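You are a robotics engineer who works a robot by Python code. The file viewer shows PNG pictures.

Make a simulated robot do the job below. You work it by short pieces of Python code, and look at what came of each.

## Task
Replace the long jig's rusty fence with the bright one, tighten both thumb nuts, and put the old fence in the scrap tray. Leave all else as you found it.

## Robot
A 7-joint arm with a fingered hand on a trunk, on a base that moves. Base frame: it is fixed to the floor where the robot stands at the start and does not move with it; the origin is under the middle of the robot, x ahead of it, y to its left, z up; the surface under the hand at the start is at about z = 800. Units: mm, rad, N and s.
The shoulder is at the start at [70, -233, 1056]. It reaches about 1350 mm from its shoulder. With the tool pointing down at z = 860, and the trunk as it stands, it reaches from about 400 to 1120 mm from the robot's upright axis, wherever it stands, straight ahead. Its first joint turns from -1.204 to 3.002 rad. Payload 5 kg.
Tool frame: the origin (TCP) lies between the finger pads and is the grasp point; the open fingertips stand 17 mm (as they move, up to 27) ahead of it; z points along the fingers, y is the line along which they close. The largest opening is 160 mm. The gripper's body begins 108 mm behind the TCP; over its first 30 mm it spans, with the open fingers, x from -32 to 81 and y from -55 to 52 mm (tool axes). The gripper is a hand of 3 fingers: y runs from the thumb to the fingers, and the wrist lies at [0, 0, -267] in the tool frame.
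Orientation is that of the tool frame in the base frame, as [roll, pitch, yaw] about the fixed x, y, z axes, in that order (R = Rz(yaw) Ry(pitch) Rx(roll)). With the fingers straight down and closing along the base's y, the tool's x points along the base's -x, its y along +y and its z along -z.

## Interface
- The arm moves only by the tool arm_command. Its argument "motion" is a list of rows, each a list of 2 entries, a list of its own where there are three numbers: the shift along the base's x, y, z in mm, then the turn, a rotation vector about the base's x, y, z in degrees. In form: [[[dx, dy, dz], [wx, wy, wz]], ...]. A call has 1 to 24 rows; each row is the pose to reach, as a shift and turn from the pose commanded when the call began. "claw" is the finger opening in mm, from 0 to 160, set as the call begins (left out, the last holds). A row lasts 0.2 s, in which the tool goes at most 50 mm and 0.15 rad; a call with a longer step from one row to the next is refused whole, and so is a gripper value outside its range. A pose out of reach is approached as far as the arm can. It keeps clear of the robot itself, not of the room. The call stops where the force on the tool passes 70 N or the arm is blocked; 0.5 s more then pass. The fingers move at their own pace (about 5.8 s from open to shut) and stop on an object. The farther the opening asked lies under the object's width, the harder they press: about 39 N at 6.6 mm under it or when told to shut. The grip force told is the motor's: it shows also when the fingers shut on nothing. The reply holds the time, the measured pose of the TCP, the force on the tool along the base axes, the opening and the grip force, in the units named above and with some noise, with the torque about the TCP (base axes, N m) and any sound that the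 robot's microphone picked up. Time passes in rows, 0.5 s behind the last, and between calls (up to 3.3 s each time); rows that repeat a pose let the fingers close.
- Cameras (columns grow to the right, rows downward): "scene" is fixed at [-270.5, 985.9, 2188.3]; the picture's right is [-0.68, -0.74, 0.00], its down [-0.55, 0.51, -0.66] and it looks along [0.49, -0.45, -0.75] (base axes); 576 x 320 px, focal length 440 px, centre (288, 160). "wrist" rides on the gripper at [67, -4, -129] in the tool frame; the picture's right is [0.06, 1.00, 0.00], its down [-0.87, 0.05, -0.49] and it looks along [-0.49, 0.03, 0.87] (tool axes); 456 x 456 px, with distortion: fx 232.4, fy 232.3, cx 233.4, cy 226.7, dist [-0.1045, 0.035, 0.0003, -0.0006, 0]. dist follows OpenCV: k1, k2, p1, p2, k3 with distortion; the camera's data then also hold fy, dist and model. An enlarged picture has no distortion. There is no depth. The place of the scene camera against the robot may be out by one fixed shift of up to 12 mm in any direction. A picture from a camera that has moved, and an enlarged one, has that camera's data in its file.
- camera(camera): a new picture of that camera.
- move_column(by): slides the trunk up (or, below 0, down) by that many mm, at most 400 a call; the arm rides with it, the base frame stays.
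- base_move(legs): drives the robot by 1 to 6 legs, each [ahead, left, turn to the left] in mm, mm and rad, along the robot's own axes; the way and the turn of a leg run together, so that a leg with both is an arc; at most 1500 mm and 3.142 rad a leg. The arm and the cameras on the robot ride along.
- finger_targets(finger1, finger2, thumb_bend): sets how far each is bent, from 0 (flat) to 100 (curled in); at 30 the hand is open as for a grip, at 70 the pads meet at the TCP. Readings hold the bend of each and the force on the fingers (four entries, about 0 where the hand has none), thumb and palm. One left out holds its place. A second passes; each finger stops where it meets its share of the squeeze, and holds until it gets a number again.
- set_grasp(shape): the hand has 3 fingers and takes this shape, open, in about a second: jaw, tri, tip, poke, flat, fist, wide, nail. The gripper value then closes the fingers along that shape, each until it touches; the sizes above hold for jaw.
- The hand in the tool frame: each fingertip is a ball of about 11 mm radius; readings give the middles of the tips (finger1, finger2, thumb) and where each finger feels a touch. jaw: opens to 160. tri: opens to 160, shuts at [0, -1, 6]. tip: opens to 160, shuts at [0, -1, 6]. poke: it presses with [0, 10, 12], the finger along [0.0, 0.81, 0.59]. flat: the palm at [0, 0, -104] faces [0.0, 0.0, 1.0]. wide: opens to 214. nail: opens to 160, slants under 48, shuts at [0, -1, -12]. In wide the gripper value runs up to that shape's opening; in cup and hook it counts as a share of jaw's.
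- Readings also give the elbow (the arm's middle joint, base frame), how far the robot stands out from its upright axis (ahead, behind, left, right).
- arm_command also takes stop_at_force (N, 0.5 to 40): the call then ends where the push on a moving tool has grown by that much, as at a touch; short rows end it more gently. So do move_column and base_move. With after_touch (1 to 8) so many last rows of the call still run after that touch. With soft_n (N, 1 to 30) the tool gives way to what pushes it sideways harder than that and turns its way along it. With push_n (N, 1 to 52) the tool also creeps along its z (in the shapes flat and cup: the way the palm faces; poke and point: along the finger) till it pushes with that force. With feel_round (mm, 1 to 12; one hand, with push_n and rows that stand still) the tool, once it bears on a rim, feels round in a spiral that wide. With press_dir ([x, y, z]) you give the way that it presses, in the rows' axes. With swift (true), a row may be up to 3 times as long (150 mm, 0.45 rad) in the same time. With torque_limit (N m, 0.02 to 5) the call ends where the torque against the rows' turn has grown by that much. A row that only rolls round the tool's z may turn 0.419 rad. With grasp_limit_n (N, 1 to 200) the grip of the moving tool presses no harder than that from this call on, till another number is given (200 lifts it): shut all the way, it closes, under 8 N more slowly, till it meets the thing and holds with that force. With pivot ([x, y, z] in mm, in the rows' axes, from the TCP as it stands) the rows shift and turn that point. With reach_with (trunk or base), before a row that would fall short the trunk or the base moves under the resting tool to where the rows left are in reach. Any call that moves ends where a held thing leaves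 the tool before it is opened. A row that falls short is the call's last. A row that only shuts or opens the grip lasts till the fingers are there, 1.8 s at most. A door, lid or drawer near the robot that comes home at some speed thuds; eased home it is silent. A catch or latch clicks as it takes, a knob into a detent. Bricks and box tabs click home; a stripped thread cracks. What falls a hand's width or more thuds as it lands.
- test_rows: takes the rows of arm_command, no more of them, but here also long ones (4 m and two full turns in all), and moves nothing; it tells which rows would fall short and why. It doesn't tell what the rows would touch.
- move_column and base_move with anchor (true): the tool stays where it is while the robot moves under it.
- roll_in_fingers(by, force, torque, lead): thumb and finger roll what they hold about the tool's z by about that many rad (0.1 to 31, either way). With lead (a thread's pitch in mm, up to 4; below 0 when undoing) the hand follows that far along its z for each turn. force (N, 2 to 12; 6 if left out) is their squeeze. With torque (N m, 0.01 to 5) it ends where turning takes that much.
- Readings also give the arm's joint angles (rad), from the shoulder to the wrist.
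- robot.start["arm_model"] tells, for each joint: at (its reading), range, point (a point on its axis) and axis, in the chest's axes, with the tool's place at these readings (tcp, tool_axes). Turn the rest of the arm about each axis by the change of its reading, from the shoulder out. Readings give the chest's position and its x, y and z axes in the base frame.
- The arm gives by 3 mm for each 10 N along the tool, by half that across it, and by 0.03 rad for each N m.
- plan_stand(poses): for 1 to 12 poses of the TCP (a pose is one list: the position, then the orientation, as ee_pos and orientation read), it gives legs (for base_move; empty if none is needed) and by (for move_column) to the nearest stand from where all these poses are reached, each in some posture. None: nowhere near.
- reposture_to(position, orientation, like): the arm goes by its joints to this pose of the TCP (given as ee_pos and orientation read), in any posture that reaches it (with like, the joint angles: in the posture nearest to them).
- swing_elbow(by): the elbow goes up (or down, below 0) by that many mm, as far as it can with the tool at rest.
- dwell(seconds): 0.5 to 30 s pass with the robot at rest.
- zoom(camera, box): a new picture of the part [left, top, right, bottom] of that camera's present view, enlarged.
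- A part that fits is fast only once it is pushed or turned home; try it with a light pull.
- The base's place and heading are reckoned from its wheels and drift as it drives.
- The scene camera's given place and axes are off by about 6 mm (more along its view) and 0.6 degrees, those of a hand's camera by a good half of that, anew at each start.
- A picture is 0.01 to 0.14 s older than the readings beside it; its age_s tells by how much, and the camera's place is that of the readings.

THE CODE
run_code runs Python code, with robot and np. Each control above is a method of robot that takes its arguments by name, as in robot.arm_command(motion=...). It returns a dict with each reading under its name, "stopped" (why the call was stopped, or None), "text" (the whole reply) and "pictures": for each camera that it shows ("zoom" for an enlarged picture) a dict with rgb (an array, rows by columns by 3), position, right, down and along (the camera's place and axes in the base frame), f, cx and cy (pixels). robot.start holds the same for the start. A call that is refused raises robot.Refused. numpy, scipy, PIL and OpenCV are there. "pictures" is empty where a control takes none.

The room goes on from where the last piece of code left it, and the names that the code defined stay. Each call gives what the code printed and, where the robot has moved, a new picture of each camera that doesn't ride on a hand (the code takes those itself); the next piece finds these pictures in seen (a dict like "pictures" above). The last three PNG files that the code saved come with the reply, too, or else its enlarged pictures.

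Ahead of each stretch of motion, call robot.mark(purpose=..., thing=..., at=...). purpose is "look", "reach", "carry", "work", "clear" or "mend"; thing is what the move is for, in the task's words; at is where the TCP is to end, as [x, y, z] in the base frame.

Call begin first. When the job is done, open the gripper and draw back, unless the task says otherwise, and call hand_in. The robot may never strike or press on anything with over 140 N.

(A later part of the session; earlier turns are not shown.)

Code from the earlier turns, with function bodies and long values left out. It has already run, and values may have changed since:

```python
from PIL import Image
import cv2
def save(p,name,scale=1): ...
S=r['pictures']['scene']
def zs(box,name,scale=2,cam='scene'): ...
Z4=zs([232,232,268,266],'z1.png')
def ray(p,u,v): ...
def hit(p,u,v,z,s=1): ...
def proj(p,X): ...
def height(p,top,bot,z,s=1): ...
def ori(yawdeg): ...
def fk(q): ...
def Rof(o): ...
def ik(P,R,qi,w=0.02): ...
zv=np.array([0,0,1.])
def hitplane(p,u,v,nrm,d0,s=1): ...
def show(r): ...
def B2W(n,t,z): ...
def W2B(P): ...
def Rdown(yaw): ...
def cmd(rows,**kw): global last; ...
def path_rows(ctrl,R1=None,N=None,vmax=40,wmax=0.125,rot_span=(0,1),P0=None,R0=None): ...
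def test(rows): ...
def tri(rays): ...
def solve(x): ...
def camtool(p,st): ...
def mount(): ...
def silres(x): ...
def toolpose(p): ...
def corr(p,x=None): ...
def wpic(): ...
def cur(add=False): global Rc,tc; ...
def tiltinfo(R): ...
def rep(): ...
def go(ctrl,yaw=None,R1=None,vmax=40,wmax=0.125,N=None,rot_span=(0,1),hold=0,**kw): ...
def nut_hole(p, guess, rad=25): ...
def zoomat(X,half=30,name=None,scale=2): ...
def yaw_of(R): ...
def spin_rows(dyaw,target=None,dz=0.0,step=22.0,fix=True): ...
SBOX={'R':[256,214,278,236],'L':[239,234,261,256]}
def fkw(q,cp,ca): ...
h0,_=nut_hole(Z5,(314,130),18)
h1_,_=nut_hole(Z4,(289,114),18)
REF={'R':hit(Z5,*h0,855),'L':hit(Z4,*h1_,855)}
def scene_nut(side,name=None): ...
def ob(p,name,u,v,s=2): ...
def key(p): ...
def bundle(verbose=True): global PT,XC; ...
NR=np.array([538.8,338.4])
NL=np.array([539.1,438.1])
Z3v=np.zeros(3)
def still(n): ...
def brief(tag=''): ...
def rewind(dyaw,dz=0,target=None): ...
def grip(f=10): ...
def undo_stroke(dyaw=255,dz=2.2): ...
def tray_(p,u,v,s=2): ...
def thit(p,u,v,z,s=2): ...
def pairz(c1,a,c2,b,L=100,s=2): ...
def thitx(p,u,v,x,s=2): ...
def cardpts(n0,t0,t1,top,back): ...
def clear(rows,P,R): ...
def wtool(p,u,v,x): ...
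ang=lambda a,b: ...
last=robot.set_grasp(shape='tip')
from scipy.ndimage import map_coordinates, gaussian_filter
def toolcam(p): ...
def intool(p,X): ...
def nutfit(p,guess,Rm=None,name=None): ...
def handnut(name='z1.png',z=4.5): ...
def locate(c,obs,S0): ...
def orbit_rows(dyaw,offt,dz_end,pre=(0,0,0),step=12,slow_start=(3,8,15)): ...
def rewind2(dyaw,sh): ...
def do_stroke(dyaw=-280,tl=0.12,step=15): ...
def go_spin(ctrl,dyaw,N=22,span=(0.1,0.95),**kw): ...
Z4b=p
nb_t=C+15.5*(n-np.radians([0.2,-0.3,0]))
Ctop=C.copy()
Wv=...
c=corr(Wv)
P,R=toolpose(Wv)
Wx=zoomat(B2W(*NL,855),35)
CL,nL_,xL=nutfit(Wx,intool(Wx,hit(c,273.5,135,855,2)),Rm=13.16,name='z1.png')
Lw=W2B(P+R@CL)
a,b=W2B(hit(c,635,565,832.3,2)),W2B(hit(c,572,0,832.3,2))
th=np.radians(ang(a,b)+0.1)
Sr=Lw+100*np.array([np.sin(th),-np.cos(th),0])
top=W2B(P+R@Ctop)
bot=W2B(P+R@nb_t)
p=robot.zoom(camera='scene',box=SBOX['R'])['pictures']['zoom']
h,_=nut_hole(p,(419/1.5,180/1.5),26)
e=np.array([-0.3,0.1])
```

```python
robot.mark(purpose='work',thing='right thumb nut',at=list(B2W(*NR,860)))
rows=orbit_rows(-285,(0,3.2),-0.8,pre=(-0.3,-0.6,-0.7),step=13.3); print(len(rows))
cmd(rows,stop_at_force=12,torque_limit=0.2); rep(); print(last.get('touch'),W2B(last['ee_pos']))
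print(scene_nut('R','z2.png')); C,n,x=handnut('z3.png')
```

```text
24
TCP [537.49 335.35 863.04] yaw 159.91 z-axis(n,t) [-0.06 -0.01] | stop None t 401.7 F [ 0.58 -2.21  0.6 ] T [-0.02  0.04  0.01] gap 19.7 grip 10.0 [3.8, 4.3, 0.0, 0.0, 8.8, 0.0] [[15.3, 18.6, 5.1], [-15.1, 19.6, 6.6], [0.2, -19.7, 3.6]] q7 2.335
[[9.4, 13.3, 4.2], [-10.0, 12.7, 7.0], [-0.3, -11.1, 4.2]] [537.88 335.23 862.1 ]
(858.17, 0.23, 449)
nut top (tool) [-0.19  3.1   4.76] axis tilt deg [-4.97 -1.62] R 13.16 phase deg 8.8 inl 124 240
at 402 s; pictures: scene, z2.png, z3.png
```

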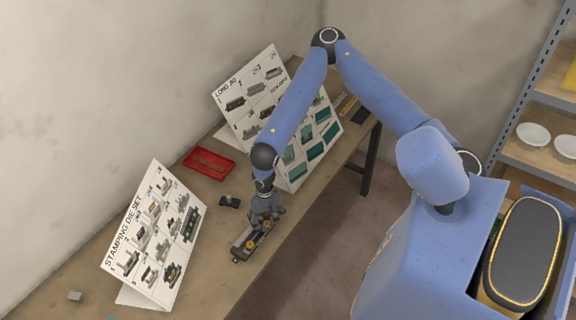

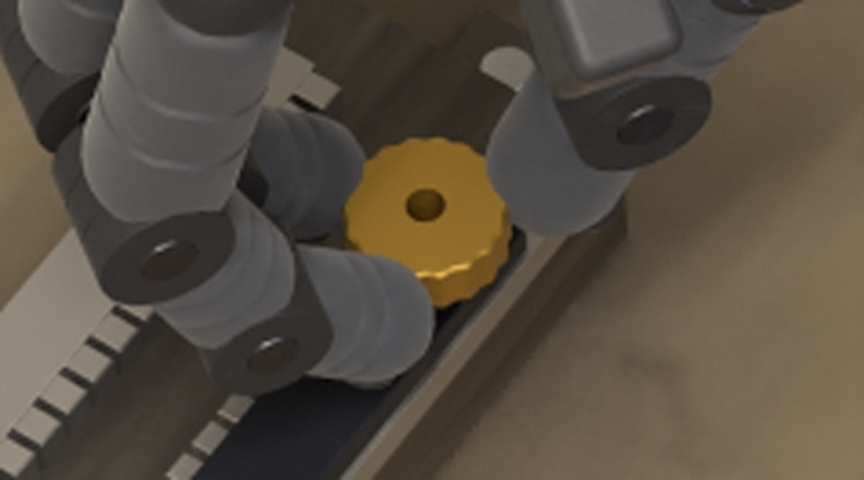

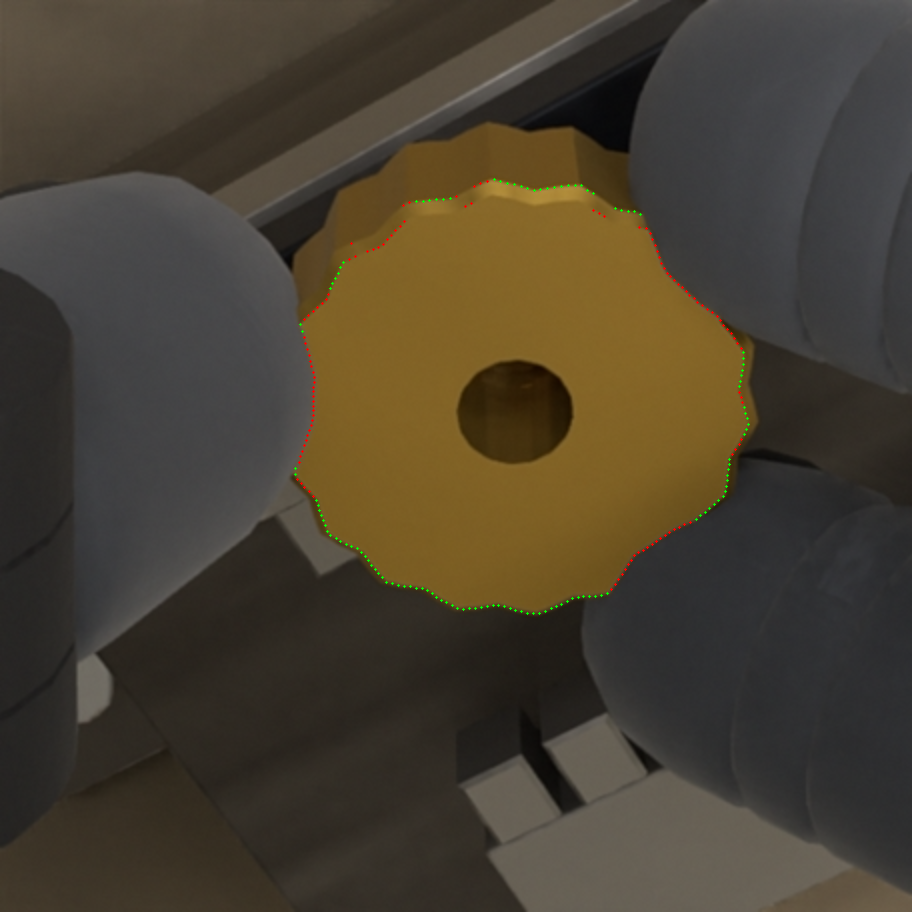

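```python
P,R=cur(); sh=R@np.array([-0.4,2.2,0])+zv*-1.0
for i in range(4):
    rewind2(285,sh); grip(); do_stroke(-285); m=scene_nut('R','z2.png'); print(m); sh=zv*0.79
    if last['stopped']: break
C,n,x=handnut('z3.png')
```

```text
rewind TCP [537.27 334.81 859.95] stop None t 407.4 F [ 0.17 -0.15  0.5 ] Tz 0.02 gap 35.5 [0.0, 0.0, 0.0, 0.0, 0.1, 0.0] q7 -2.59 
grip TCP [537.03 337.2  859.27] stop None t 408.8 F [-2.3   0.43 -0.05] Tz 0.0 gap 22.4 [2.7, 1.2, 0.0, 0.1, 7.5, 0.0] q7 -2.585 
stroke TCP [538.69 334.8  860.81] [537.63 335.91 859.1 ] stop None F [ 0.41 -2.06  0.6 ] Tz 0.04 [3.8, 3.2, 0.1, 0.0, 6.8, 0.0] q7 2.33
(857.35, 0.22, 446)
rewind TCP [539.44 335.42 860.24] stop None t 419.1 F [-0.36  1.02 -0.5 ] Tz -0.01 gap 34.2 [0.0, 0.1, 0.0, 0.1, 0.0, 0.0] q7 -2.587 
grip TCP [538.57 336.72 859.02] stop None t 420.5 F [-2.7   1.12 -0.08] Tz 0.0 gap 22.5 [2.6, 1.1, 0.0, 0.0, 7.7, 0.0] q7 -2.583 
stroke TCP [538.22 335.52 859.41] [537.63 336.32 858.1 ] stop None F [ 0.1  -0.02  0.5 ] Tz -0.02 [4.3, 4.3, 0.0, 0.0, 7.1, 0.0] q7 2.33
(856.64, 0.22, 450)
rewind TCP [539.2  335.61 859.78] stop None t 431.0 F [-0.41 -0.    0.  ] Tz 0.0 gap 34.5 [0.0, 0.0, 0.1, 0.0, 0.0, 0.0] q7 -2.583 
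grip TCP [537.01 335.68 858.86] stop None t 432.4 F [-2.26  0.55 -0.04] Tz 0.03 gap 22.1 [2.5, 1.3, 0.0, 0.0, 7.4, 0.1] q7 -2.581 
stroke TCP [538.24 338.01 859.64] [537.8  336.18 858.7 ] stop None F [ 1.75 -3.73  1.3 ] Tz 0.02 [3.7, 4.1, 0.0, 0.0, 9.1, 0.1] q7 2.335
(855.91, 0.22, 443)
rewind TCP [538.58 335.74 860.14] stop None t 442.8 F [1.53 0.75 0.2 ] Tz -0.03 gap 35.4 [0.0, 0.1, 0.0, 0.0, 0.0, 0.0] q7 -2.588 
grip TCP [537.63 334.95 859.04] stop None t 444.2 F [-2.32  0.93  0.03] Tz 0.0 gap 22.5 [2.5, 1.4, 0.0, 0.0, 7.1, 0.1] q7 -2.583 
stroke TCP [538.58 336.   858.98] [538.46 335.09 860.3 ] stop None F [-0.94 -3.78  1.2 ] Tz 0.03 [3.8, 2.3, 0.0, 0.0, 9.4, 0.0] q7 2.334
(854.9, 0.38, 386)
nut top (tool) [0.38 1.76 5.13] axis tilt deg [-0.54 -0.38] R 13.16 phase deg 8.0 inl 149 240
at 449 s; pictures: scene, z2.png, z3.png
```

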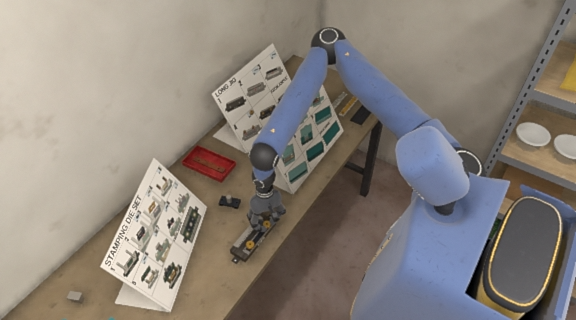

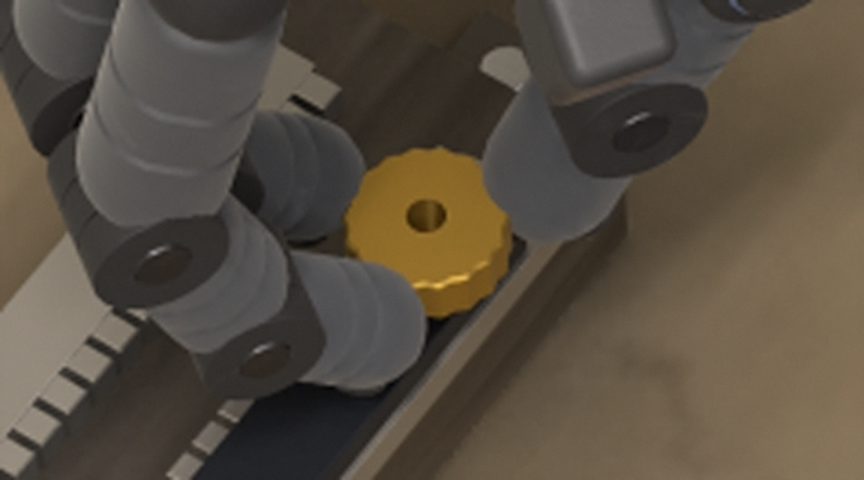

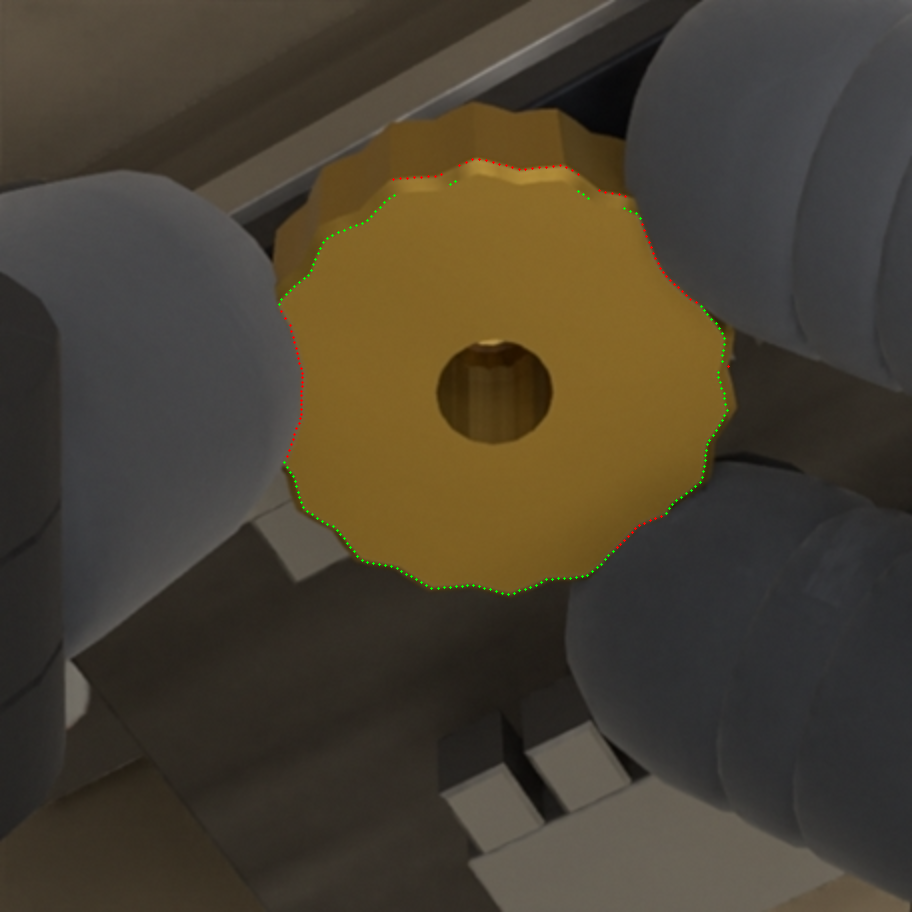

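```python
rewind2(235,zv*0.6); cmd(still(5),claw=8,grasp_limit_n=38); brief('grip'); handnut('z1.png')
ang_=np.cumsum([3,6]+[8]*10+[5]*4+[3]*5); print(ang_[-1])
cmd([(zv*(-0.2*a/ang_[-1]),zv*-a) for a in ang_],stop_at_force=18,torque_limit=0.2); rep(); handnut('z2.png')
cmd([(Z3v,zv*-a) for a in list(np.arange(2,31,2))+[30,30]],stop_at_force=18,torque_limit=0.25); rep(); handnut('z3.png'); print(last['text'])
```

```text
rewind TCP [539.8  336.03 859.25] stop None t 454.8 F [ 0.46 -0.22  0.8 ] Tz 0.03 gap 36.0 [0.0, 0.1, 0.0, 0.0, 0.2, 0.0] q7 -1.726 
grip TCP [536.61 337.1  857.74] stop None t 456.6 F [-2.21  3.5   0.26] Tz 0.03 gap 21.3 [16.5, 15.5, 0.1, 0.1, 33.5, 0.0] q7 -1.723 
nut top (tool) [0.35 0.79 4.05] axis tilt deg [ 0.65 -0.01] R 13.16 phase deg 12.8 inl 118 223
124
TCP [539.53 338.04 859.55] yaw 271.10 z-axis(n,t) [-0.2   0.07] | stop None t 461.2 F [2.37 7.45 0.  ] T [0.05 0.1  0.12] gap 20.4 grip 38.4 [19.0, 18.6, 0.1, 0.1, 32.1, 0.0] [[14.6, 15.6, 4.9], [-14.6, 15.6, 4.4], [0.0, -20.1, 2.7]] q7 0.407
nut top (tool) [0.07 1.27 4.61] axis tilt deg [0.02 0.16] R 13.16 phase deg 14.2 inl 140 226
TCP [538.74 337.13 858.12] yaw 241.08 z-axis(n,t) [-0.02  0.26] | stop None t 464.9 F [ 2.35 -1.72  0.  ] T [ 0.04 -0.02  0.1 ] gap 20.5 grip 37.9 [17.4, 19.4, 0.0, 0.1, 31.1, 0.0] [[14.8, 13.9, 4.7], [-16.2, 16.8, 5.1], [0.0, -20.1, 2.7]] q7 0.925
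nut top (tool) [-1.5   1.4   4.62] axis tilt deg [ 0.36 -0.29] R 13.16 phase deg 5.2 inl 120 214
clock: 464.9
ee_pos: [441.1, 456.0, 858.8]
orientation: [3.14, 0.004, -2.073]
force: [2.7, -1.1, 0.0]
mean force: [2.36, -0.15, 0.51]
ft_torque: [0.04, -0.01, 0.1]
finger_gap: 20.5
gripper_force: 37.9
shape: tip
bend: [69.0, 68.0, 65.0]
finger forces: [17.4, 19.4, 0.0, 0.1, 31.1, 0.0]
fingertips: [[14.8, 13.9, 4.7], [-16.2, 16.8, 5.1], [0.0, -20.1, 2.7]]
touch: [[8.6, 8.7, 4.4], [-9.4, 11.4, 5.7], [-0.8, -12.7, 2.8]]
joint angles: [1.92, 0.36, -2.033, 2.161, -1.117, 0.087, 0.925]
elbow: [532.3, 83.6, 1403.5]
joints allow a turn about the tool's z of: [2.094, -4.014]
trunk travel left (down, up): [-626.0, 314.0]
robot x, y, heading: [-125.6, 328.7, 0.253]
stands out: [669.0, 280.0, 280.0, 491.0]
chest position: [-121.6, 326.5, 1236.8]
chest axes: [[0.9694, 0.2456, -0.0048], [-0.2456, 0.9694, 0.0027], [0.0053, -0.0014, 1.0]]
stops so far: 1, the hardest at 76 N
at 465 s; pictures: scene, z1.png, z2.png, z3.png
```

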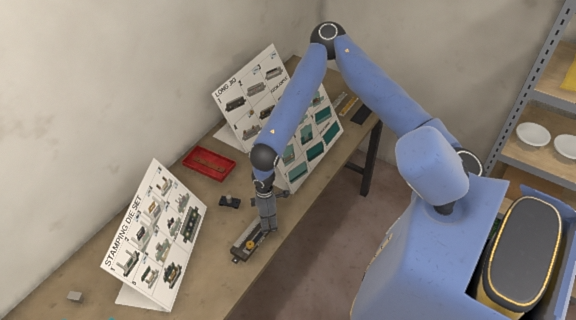

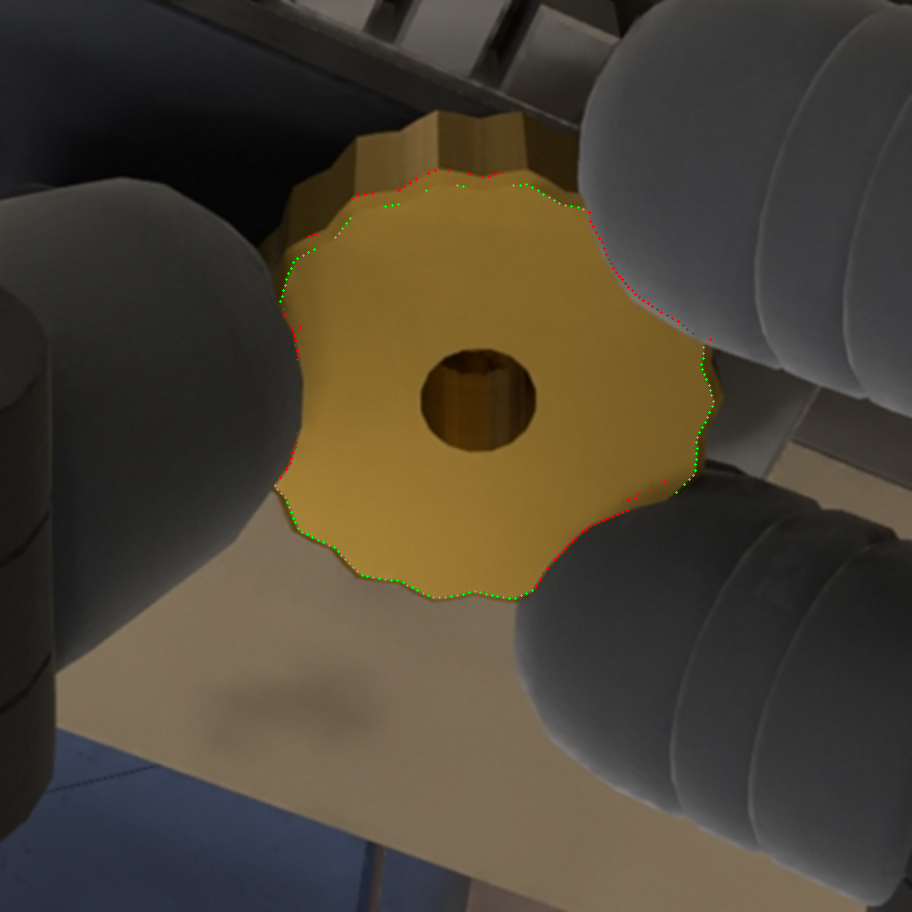

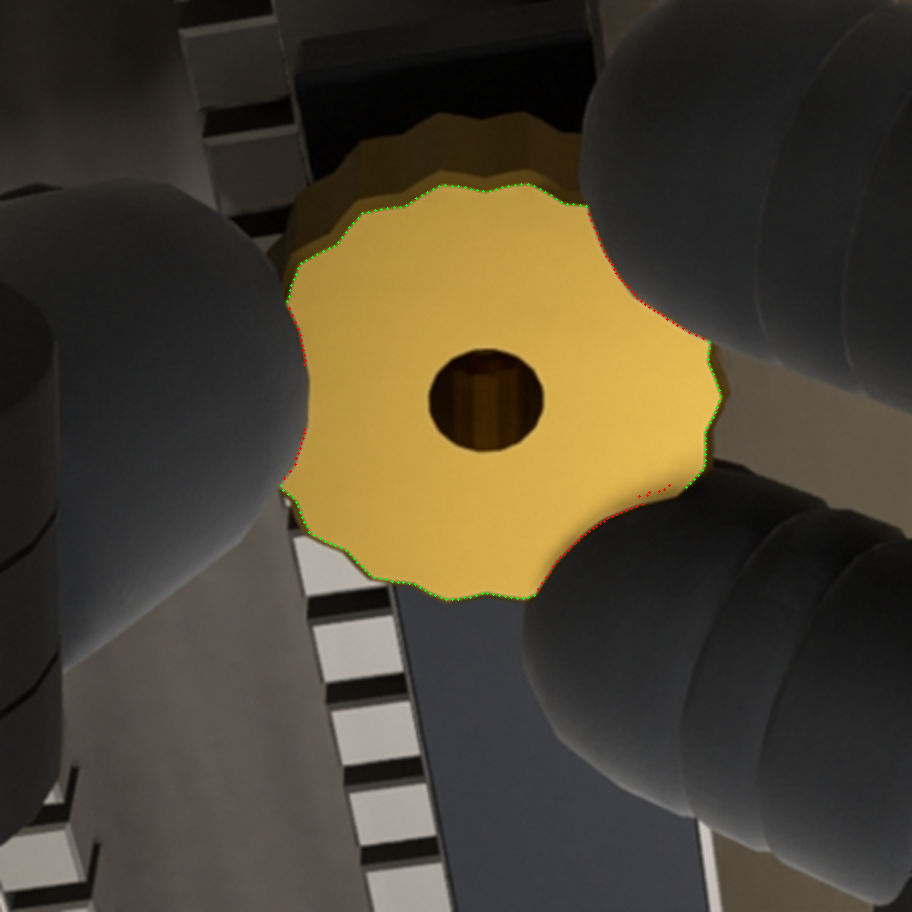

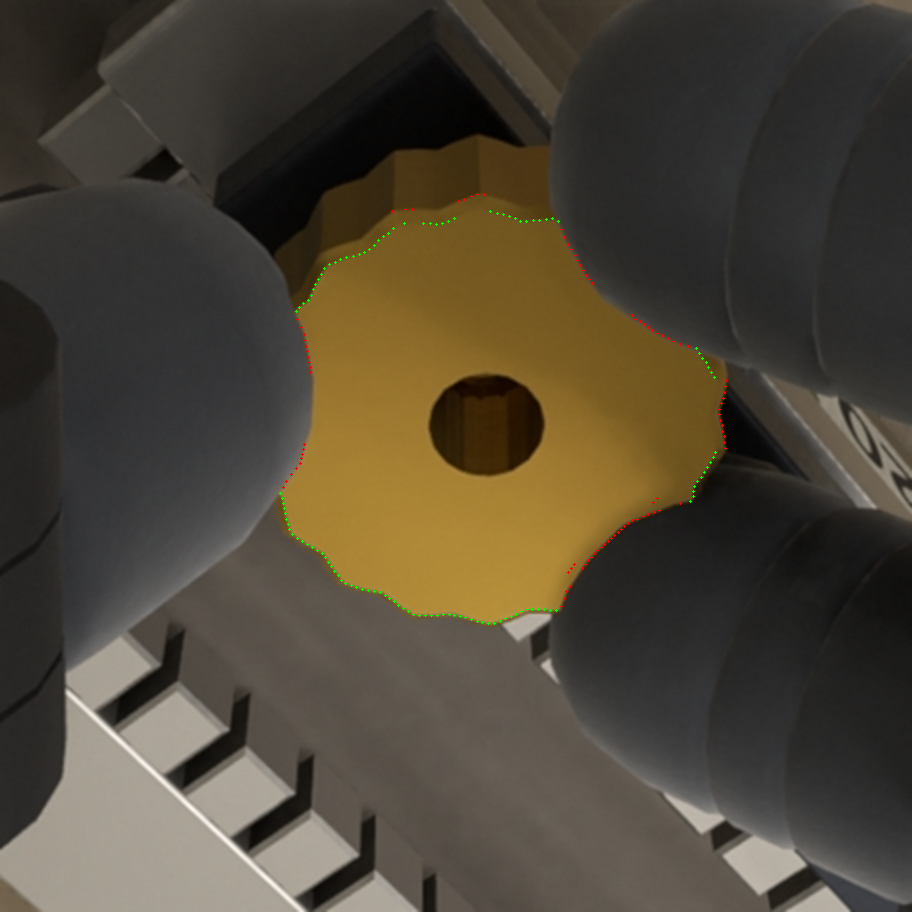

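```python
for i in range(2):
    cmd([(Z3v,zv*-a) for a in np.arange(2,17,2)],stop_at_force=18,torque_limit=0.4); rep(); print(last.get('touch')); C,n,x=handnut('z%d.png'%(i+1))
    if last['stopped'] or last['ft_torque'][2]>0.38: break
```

```text
TCP [538.18 335.64 858.54] yaw 225.29 z-axis(n,t) [ 0.05 -0.01] | stop None t 466.9 F [-0.56 -3.47 -0.4 ] T [ 0.01 -0.03  0.3 ] gap 20.6 grip 38.3 [20.2, 18.9, 0.1, 0.0, 32.2, 0.0] [[14.9, 12.9, 4.1], [-16.2, 16.8, 5.1], [0.0, -20.1, 2.7]] q7 1.203
[[9.0, 8.9, 4.1], [-11.2, 11.2, 5.0], [-0.5, -12.3, 2.7]]
nut top (tool) [-2.22  1.43  4.95] axis tilt deg [ 0.   -0.16] R 13.16 phase deg 11.8 inl 133 204
TCP [537.08 335.55 859.5 ] yaw 209.77 z-axis(n,t) [-0.31  0.12] | stop None t 468.9 F [-2.62 -3.06  0.3 ] T [ 0.   -0.04  0.39] gap 20.6 grip 37.9 [20.4, 20.2, 0.0, 0.0, 32.3, 0.0] [[14.9, 12.9, 4.1], [-15.1, 17.7, 5.2], [0.0, -20.1, 2.7]] q7 1.466
[[8.5, 9.0, 4.1], [-12.1, 11.6, 5.1], [-0.8, -11.9, 2.8]]
nut top (tool) [-2.59  1.61  4.92] axis tilt deg [-0.47 -0.49] R 13.16 phase deg 15.6 inl 135 206
at 469 s; pictures: scene, z1.png, z2.png
```

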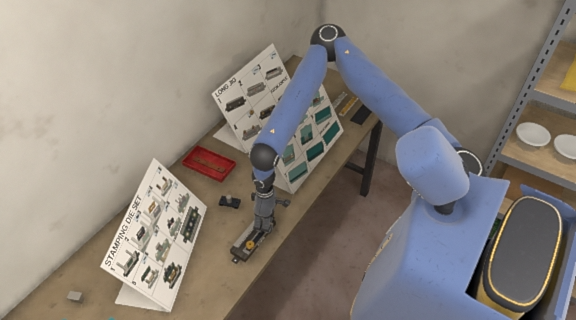

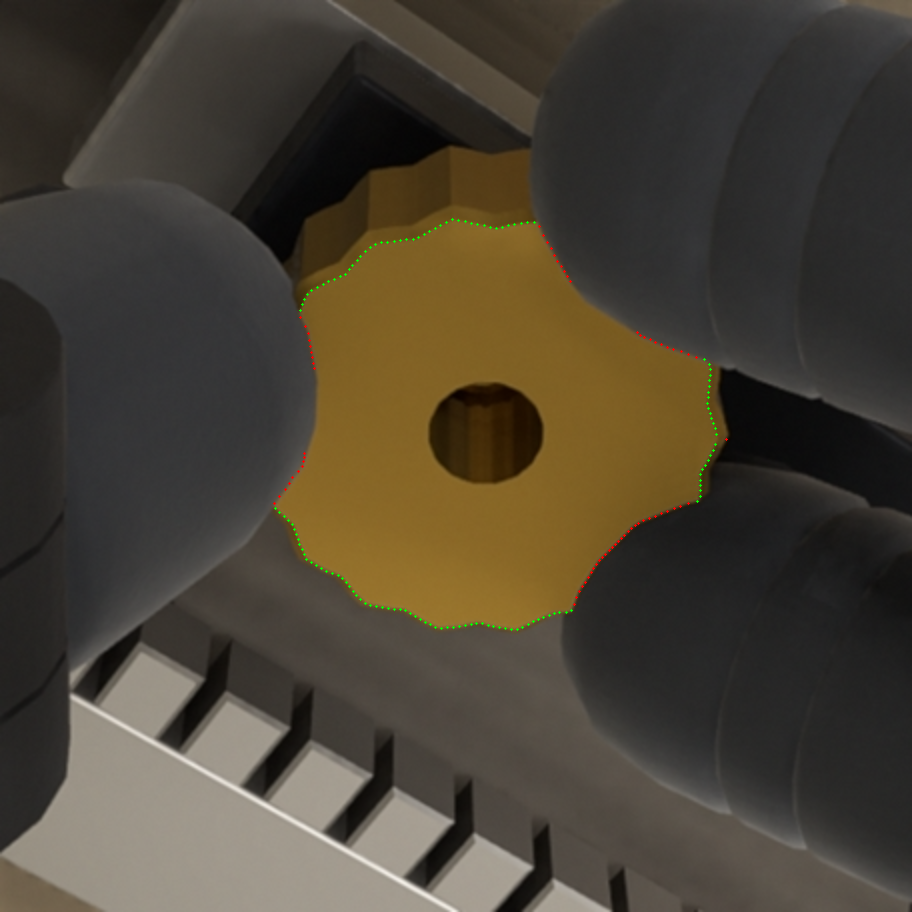

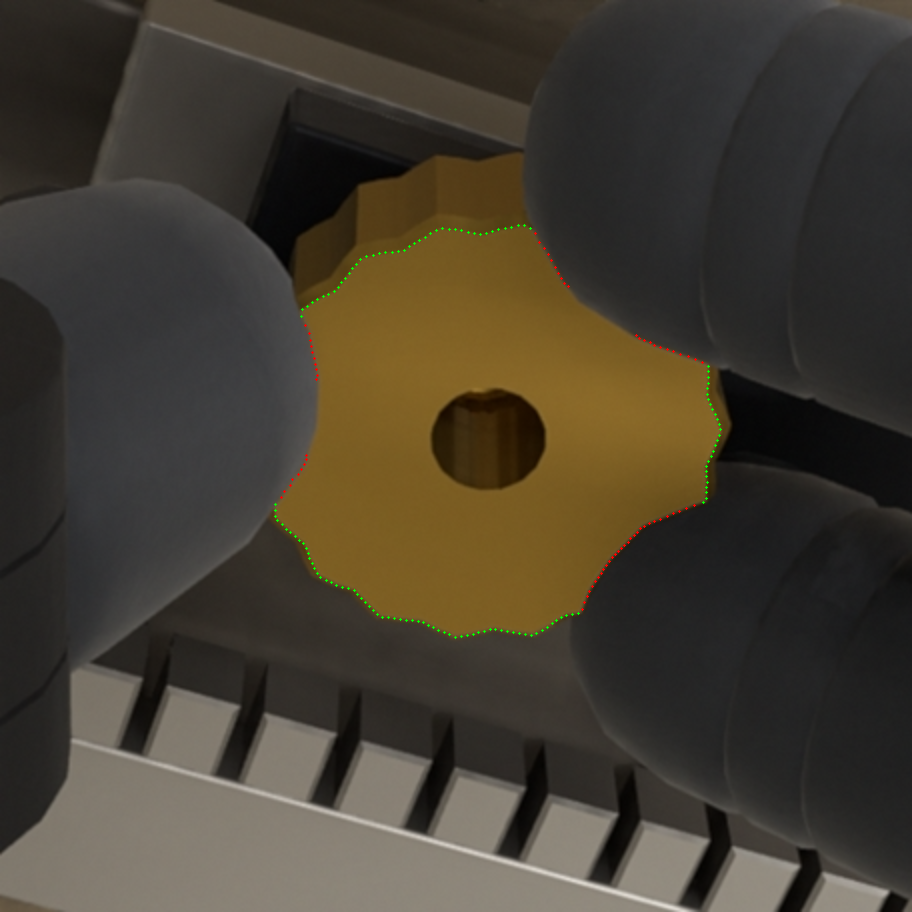

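```python
def topfit(p,guess,name=None):
    # outline of the nut in a scene zoom, by colour share (insensitive to light)
    im=np.asarray(p['rgb']).astype(float); y=gaussian_filter(im[...,1]-im[...,2]*1.25,0.7)
    u,v=guess; yy,xx=np.mgrid[:y.shape[0],:y.shape[1]]
    out=[]
    for a in np.radians(np.arange(-150,-29,1.0)):
        rr=np.arange(28,46,0.1); U=np.c_[u+rr*np.cos(a),v+rr*np.sin(a)*0.86]
        s=map_coordinates(y,[U[:,1]-.5,U[:,0]-.5],order=1); hi=s[:30].mean(); lo=s[-30:].mean()
        out.append(28+0.1*np.clip((s-lo)/(hi-lo),0,1).sum())
    return np.array(out)
a0=topfit(Z4,(289.3,115)); a1=topfit(Z4b,(289.3,115)); print((a1-a0).mean(),(a1-a0)[:120].reshape(6,20).mean(1))
def reg(p,q,box):
    f=lambda p:cv2.GaussianBlur(np.asarray(p['rgb']).astype(np.float32).mean(2),(0,0),1)[box[1]:box[3],box[0]:box[2]]
    W=np.eye(2,3,dtype=np.float32); cc,W=cv2.findTransformECC(f(p),f(q),W,cv2.MOTION_TRANSLATION,(3,200,1e-7),None,1); return round(cc,4),W[:,2].round(3).tolist()
print('bolt',reg(Z4,Z4b,(110,225,200,305)),'label',reg(Z4,Z4b,(368,85,400,120)),'comb',reg(Z4,Z4b,(125,60,230,150)),'hole',reg(Z4,Z4b,(270,98,308,132)))
```

```text
-0.07782755876508586 [-0.02 -0.05  0.01 -0.42  0.13 -0.12]
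bolt (0.9971, [-0.0989999994635582, -0.08699999749660492]) label (0.8418, [0.014000000432133675, 0.11800000071525574]) comb (0.9968, [-0.21299999952316284, -0.11100000143051147]) hole (0.9816, [0.04800000041723251, -0.14800000190734863])
at 469 s; pictures: none, as the robot has not moved
```

```python
robot.mark(purpose='clear',thing='right thumb nut',at=list(B2W(490,290,1000)))
cmd(still(4),claw=42); brief('open')
go([(537.5,336,940),(490,290,1005)],vmax=28,claw=90)
Zf=zs([210,190,300,270],'z1.png'); zs([170,135,260,195],'z2.png')
Sf=robot.camera(camera='scene')['pictures']['scene']
Image.fromarray(np.vstack([np.asarray(S['rgb']),np.asarray(Sf['rgb'])]).astype(np.uint8)).resize((1152,1280),Image.LANCZOS).save('z3.png')
for box,g,h in (([232,232,268,266],(289,114),h1_),([246,210,282,244],(314,130),h0)):
    p=robot.zoom(camera='scene',box=box)['pictures']['zoom']; print(nut_hole(p,g,18)[0]-h)
```

```text
open TCP [535.33 336.16 859.96] stop None t 471.0 F [-1.   -0.69  0.81] Tz 0.01 gap 41.4 [0.1, 2.0, 0.0, 0.1, 0.0, 0.0] q7 1.466 
TCP [ 492.53  291.01 1003.09] yaw 209.11 z-axis(n,t) [-0.3   0.32] | stop None t 473.1 F [ 0.44 -0.32  0.3 ] T [0.   0.02 0.  ] gap 89.3 grip 0.1 [0.0, 0.0, 0.1, 0.0, 0.0, 0.1] [[14.7, 55.1, 5.7], [-15.8, 56.8, 7.4], [-0.7, -55.9, 5.2]] q7 1.536
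[-0.04  0.04]
[-0.08  0.21]
at 473 s; pictures: scene, z1.png, z2.png, z3.png
```

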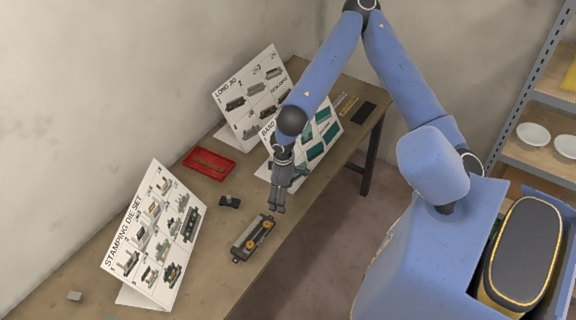

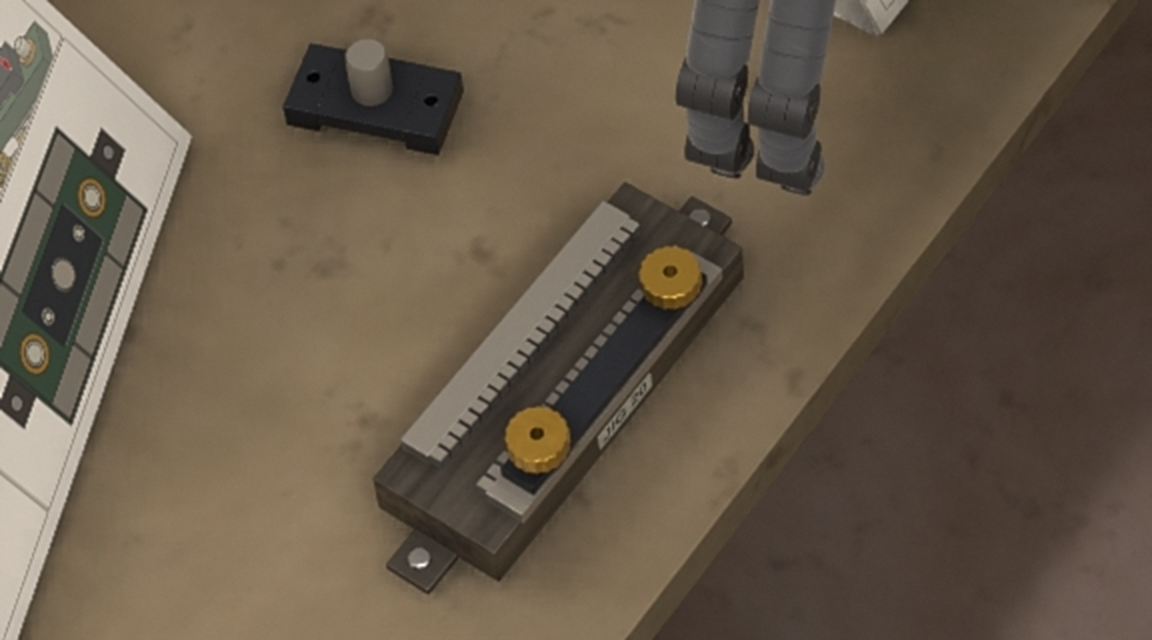

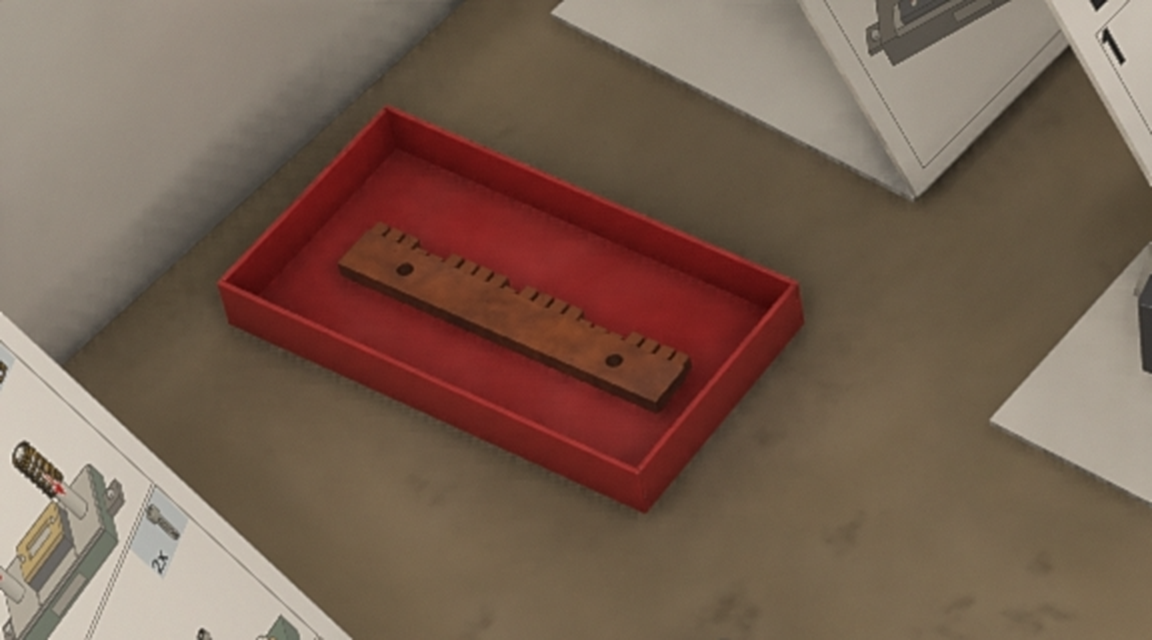

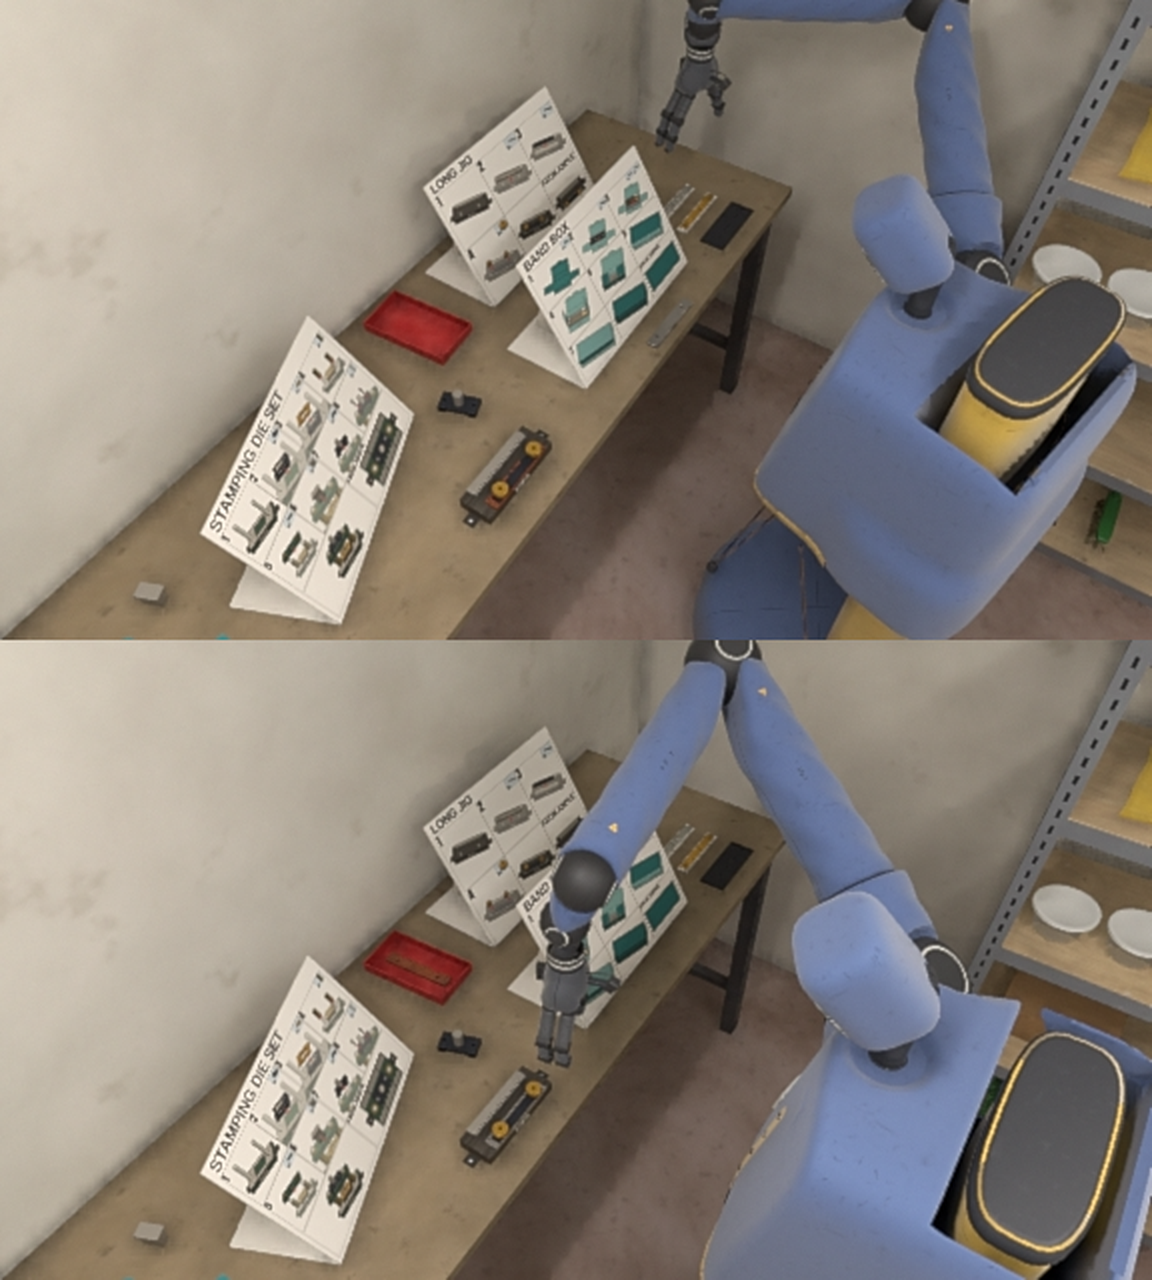

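Request:
hand_in()

```text
Handed in.
```

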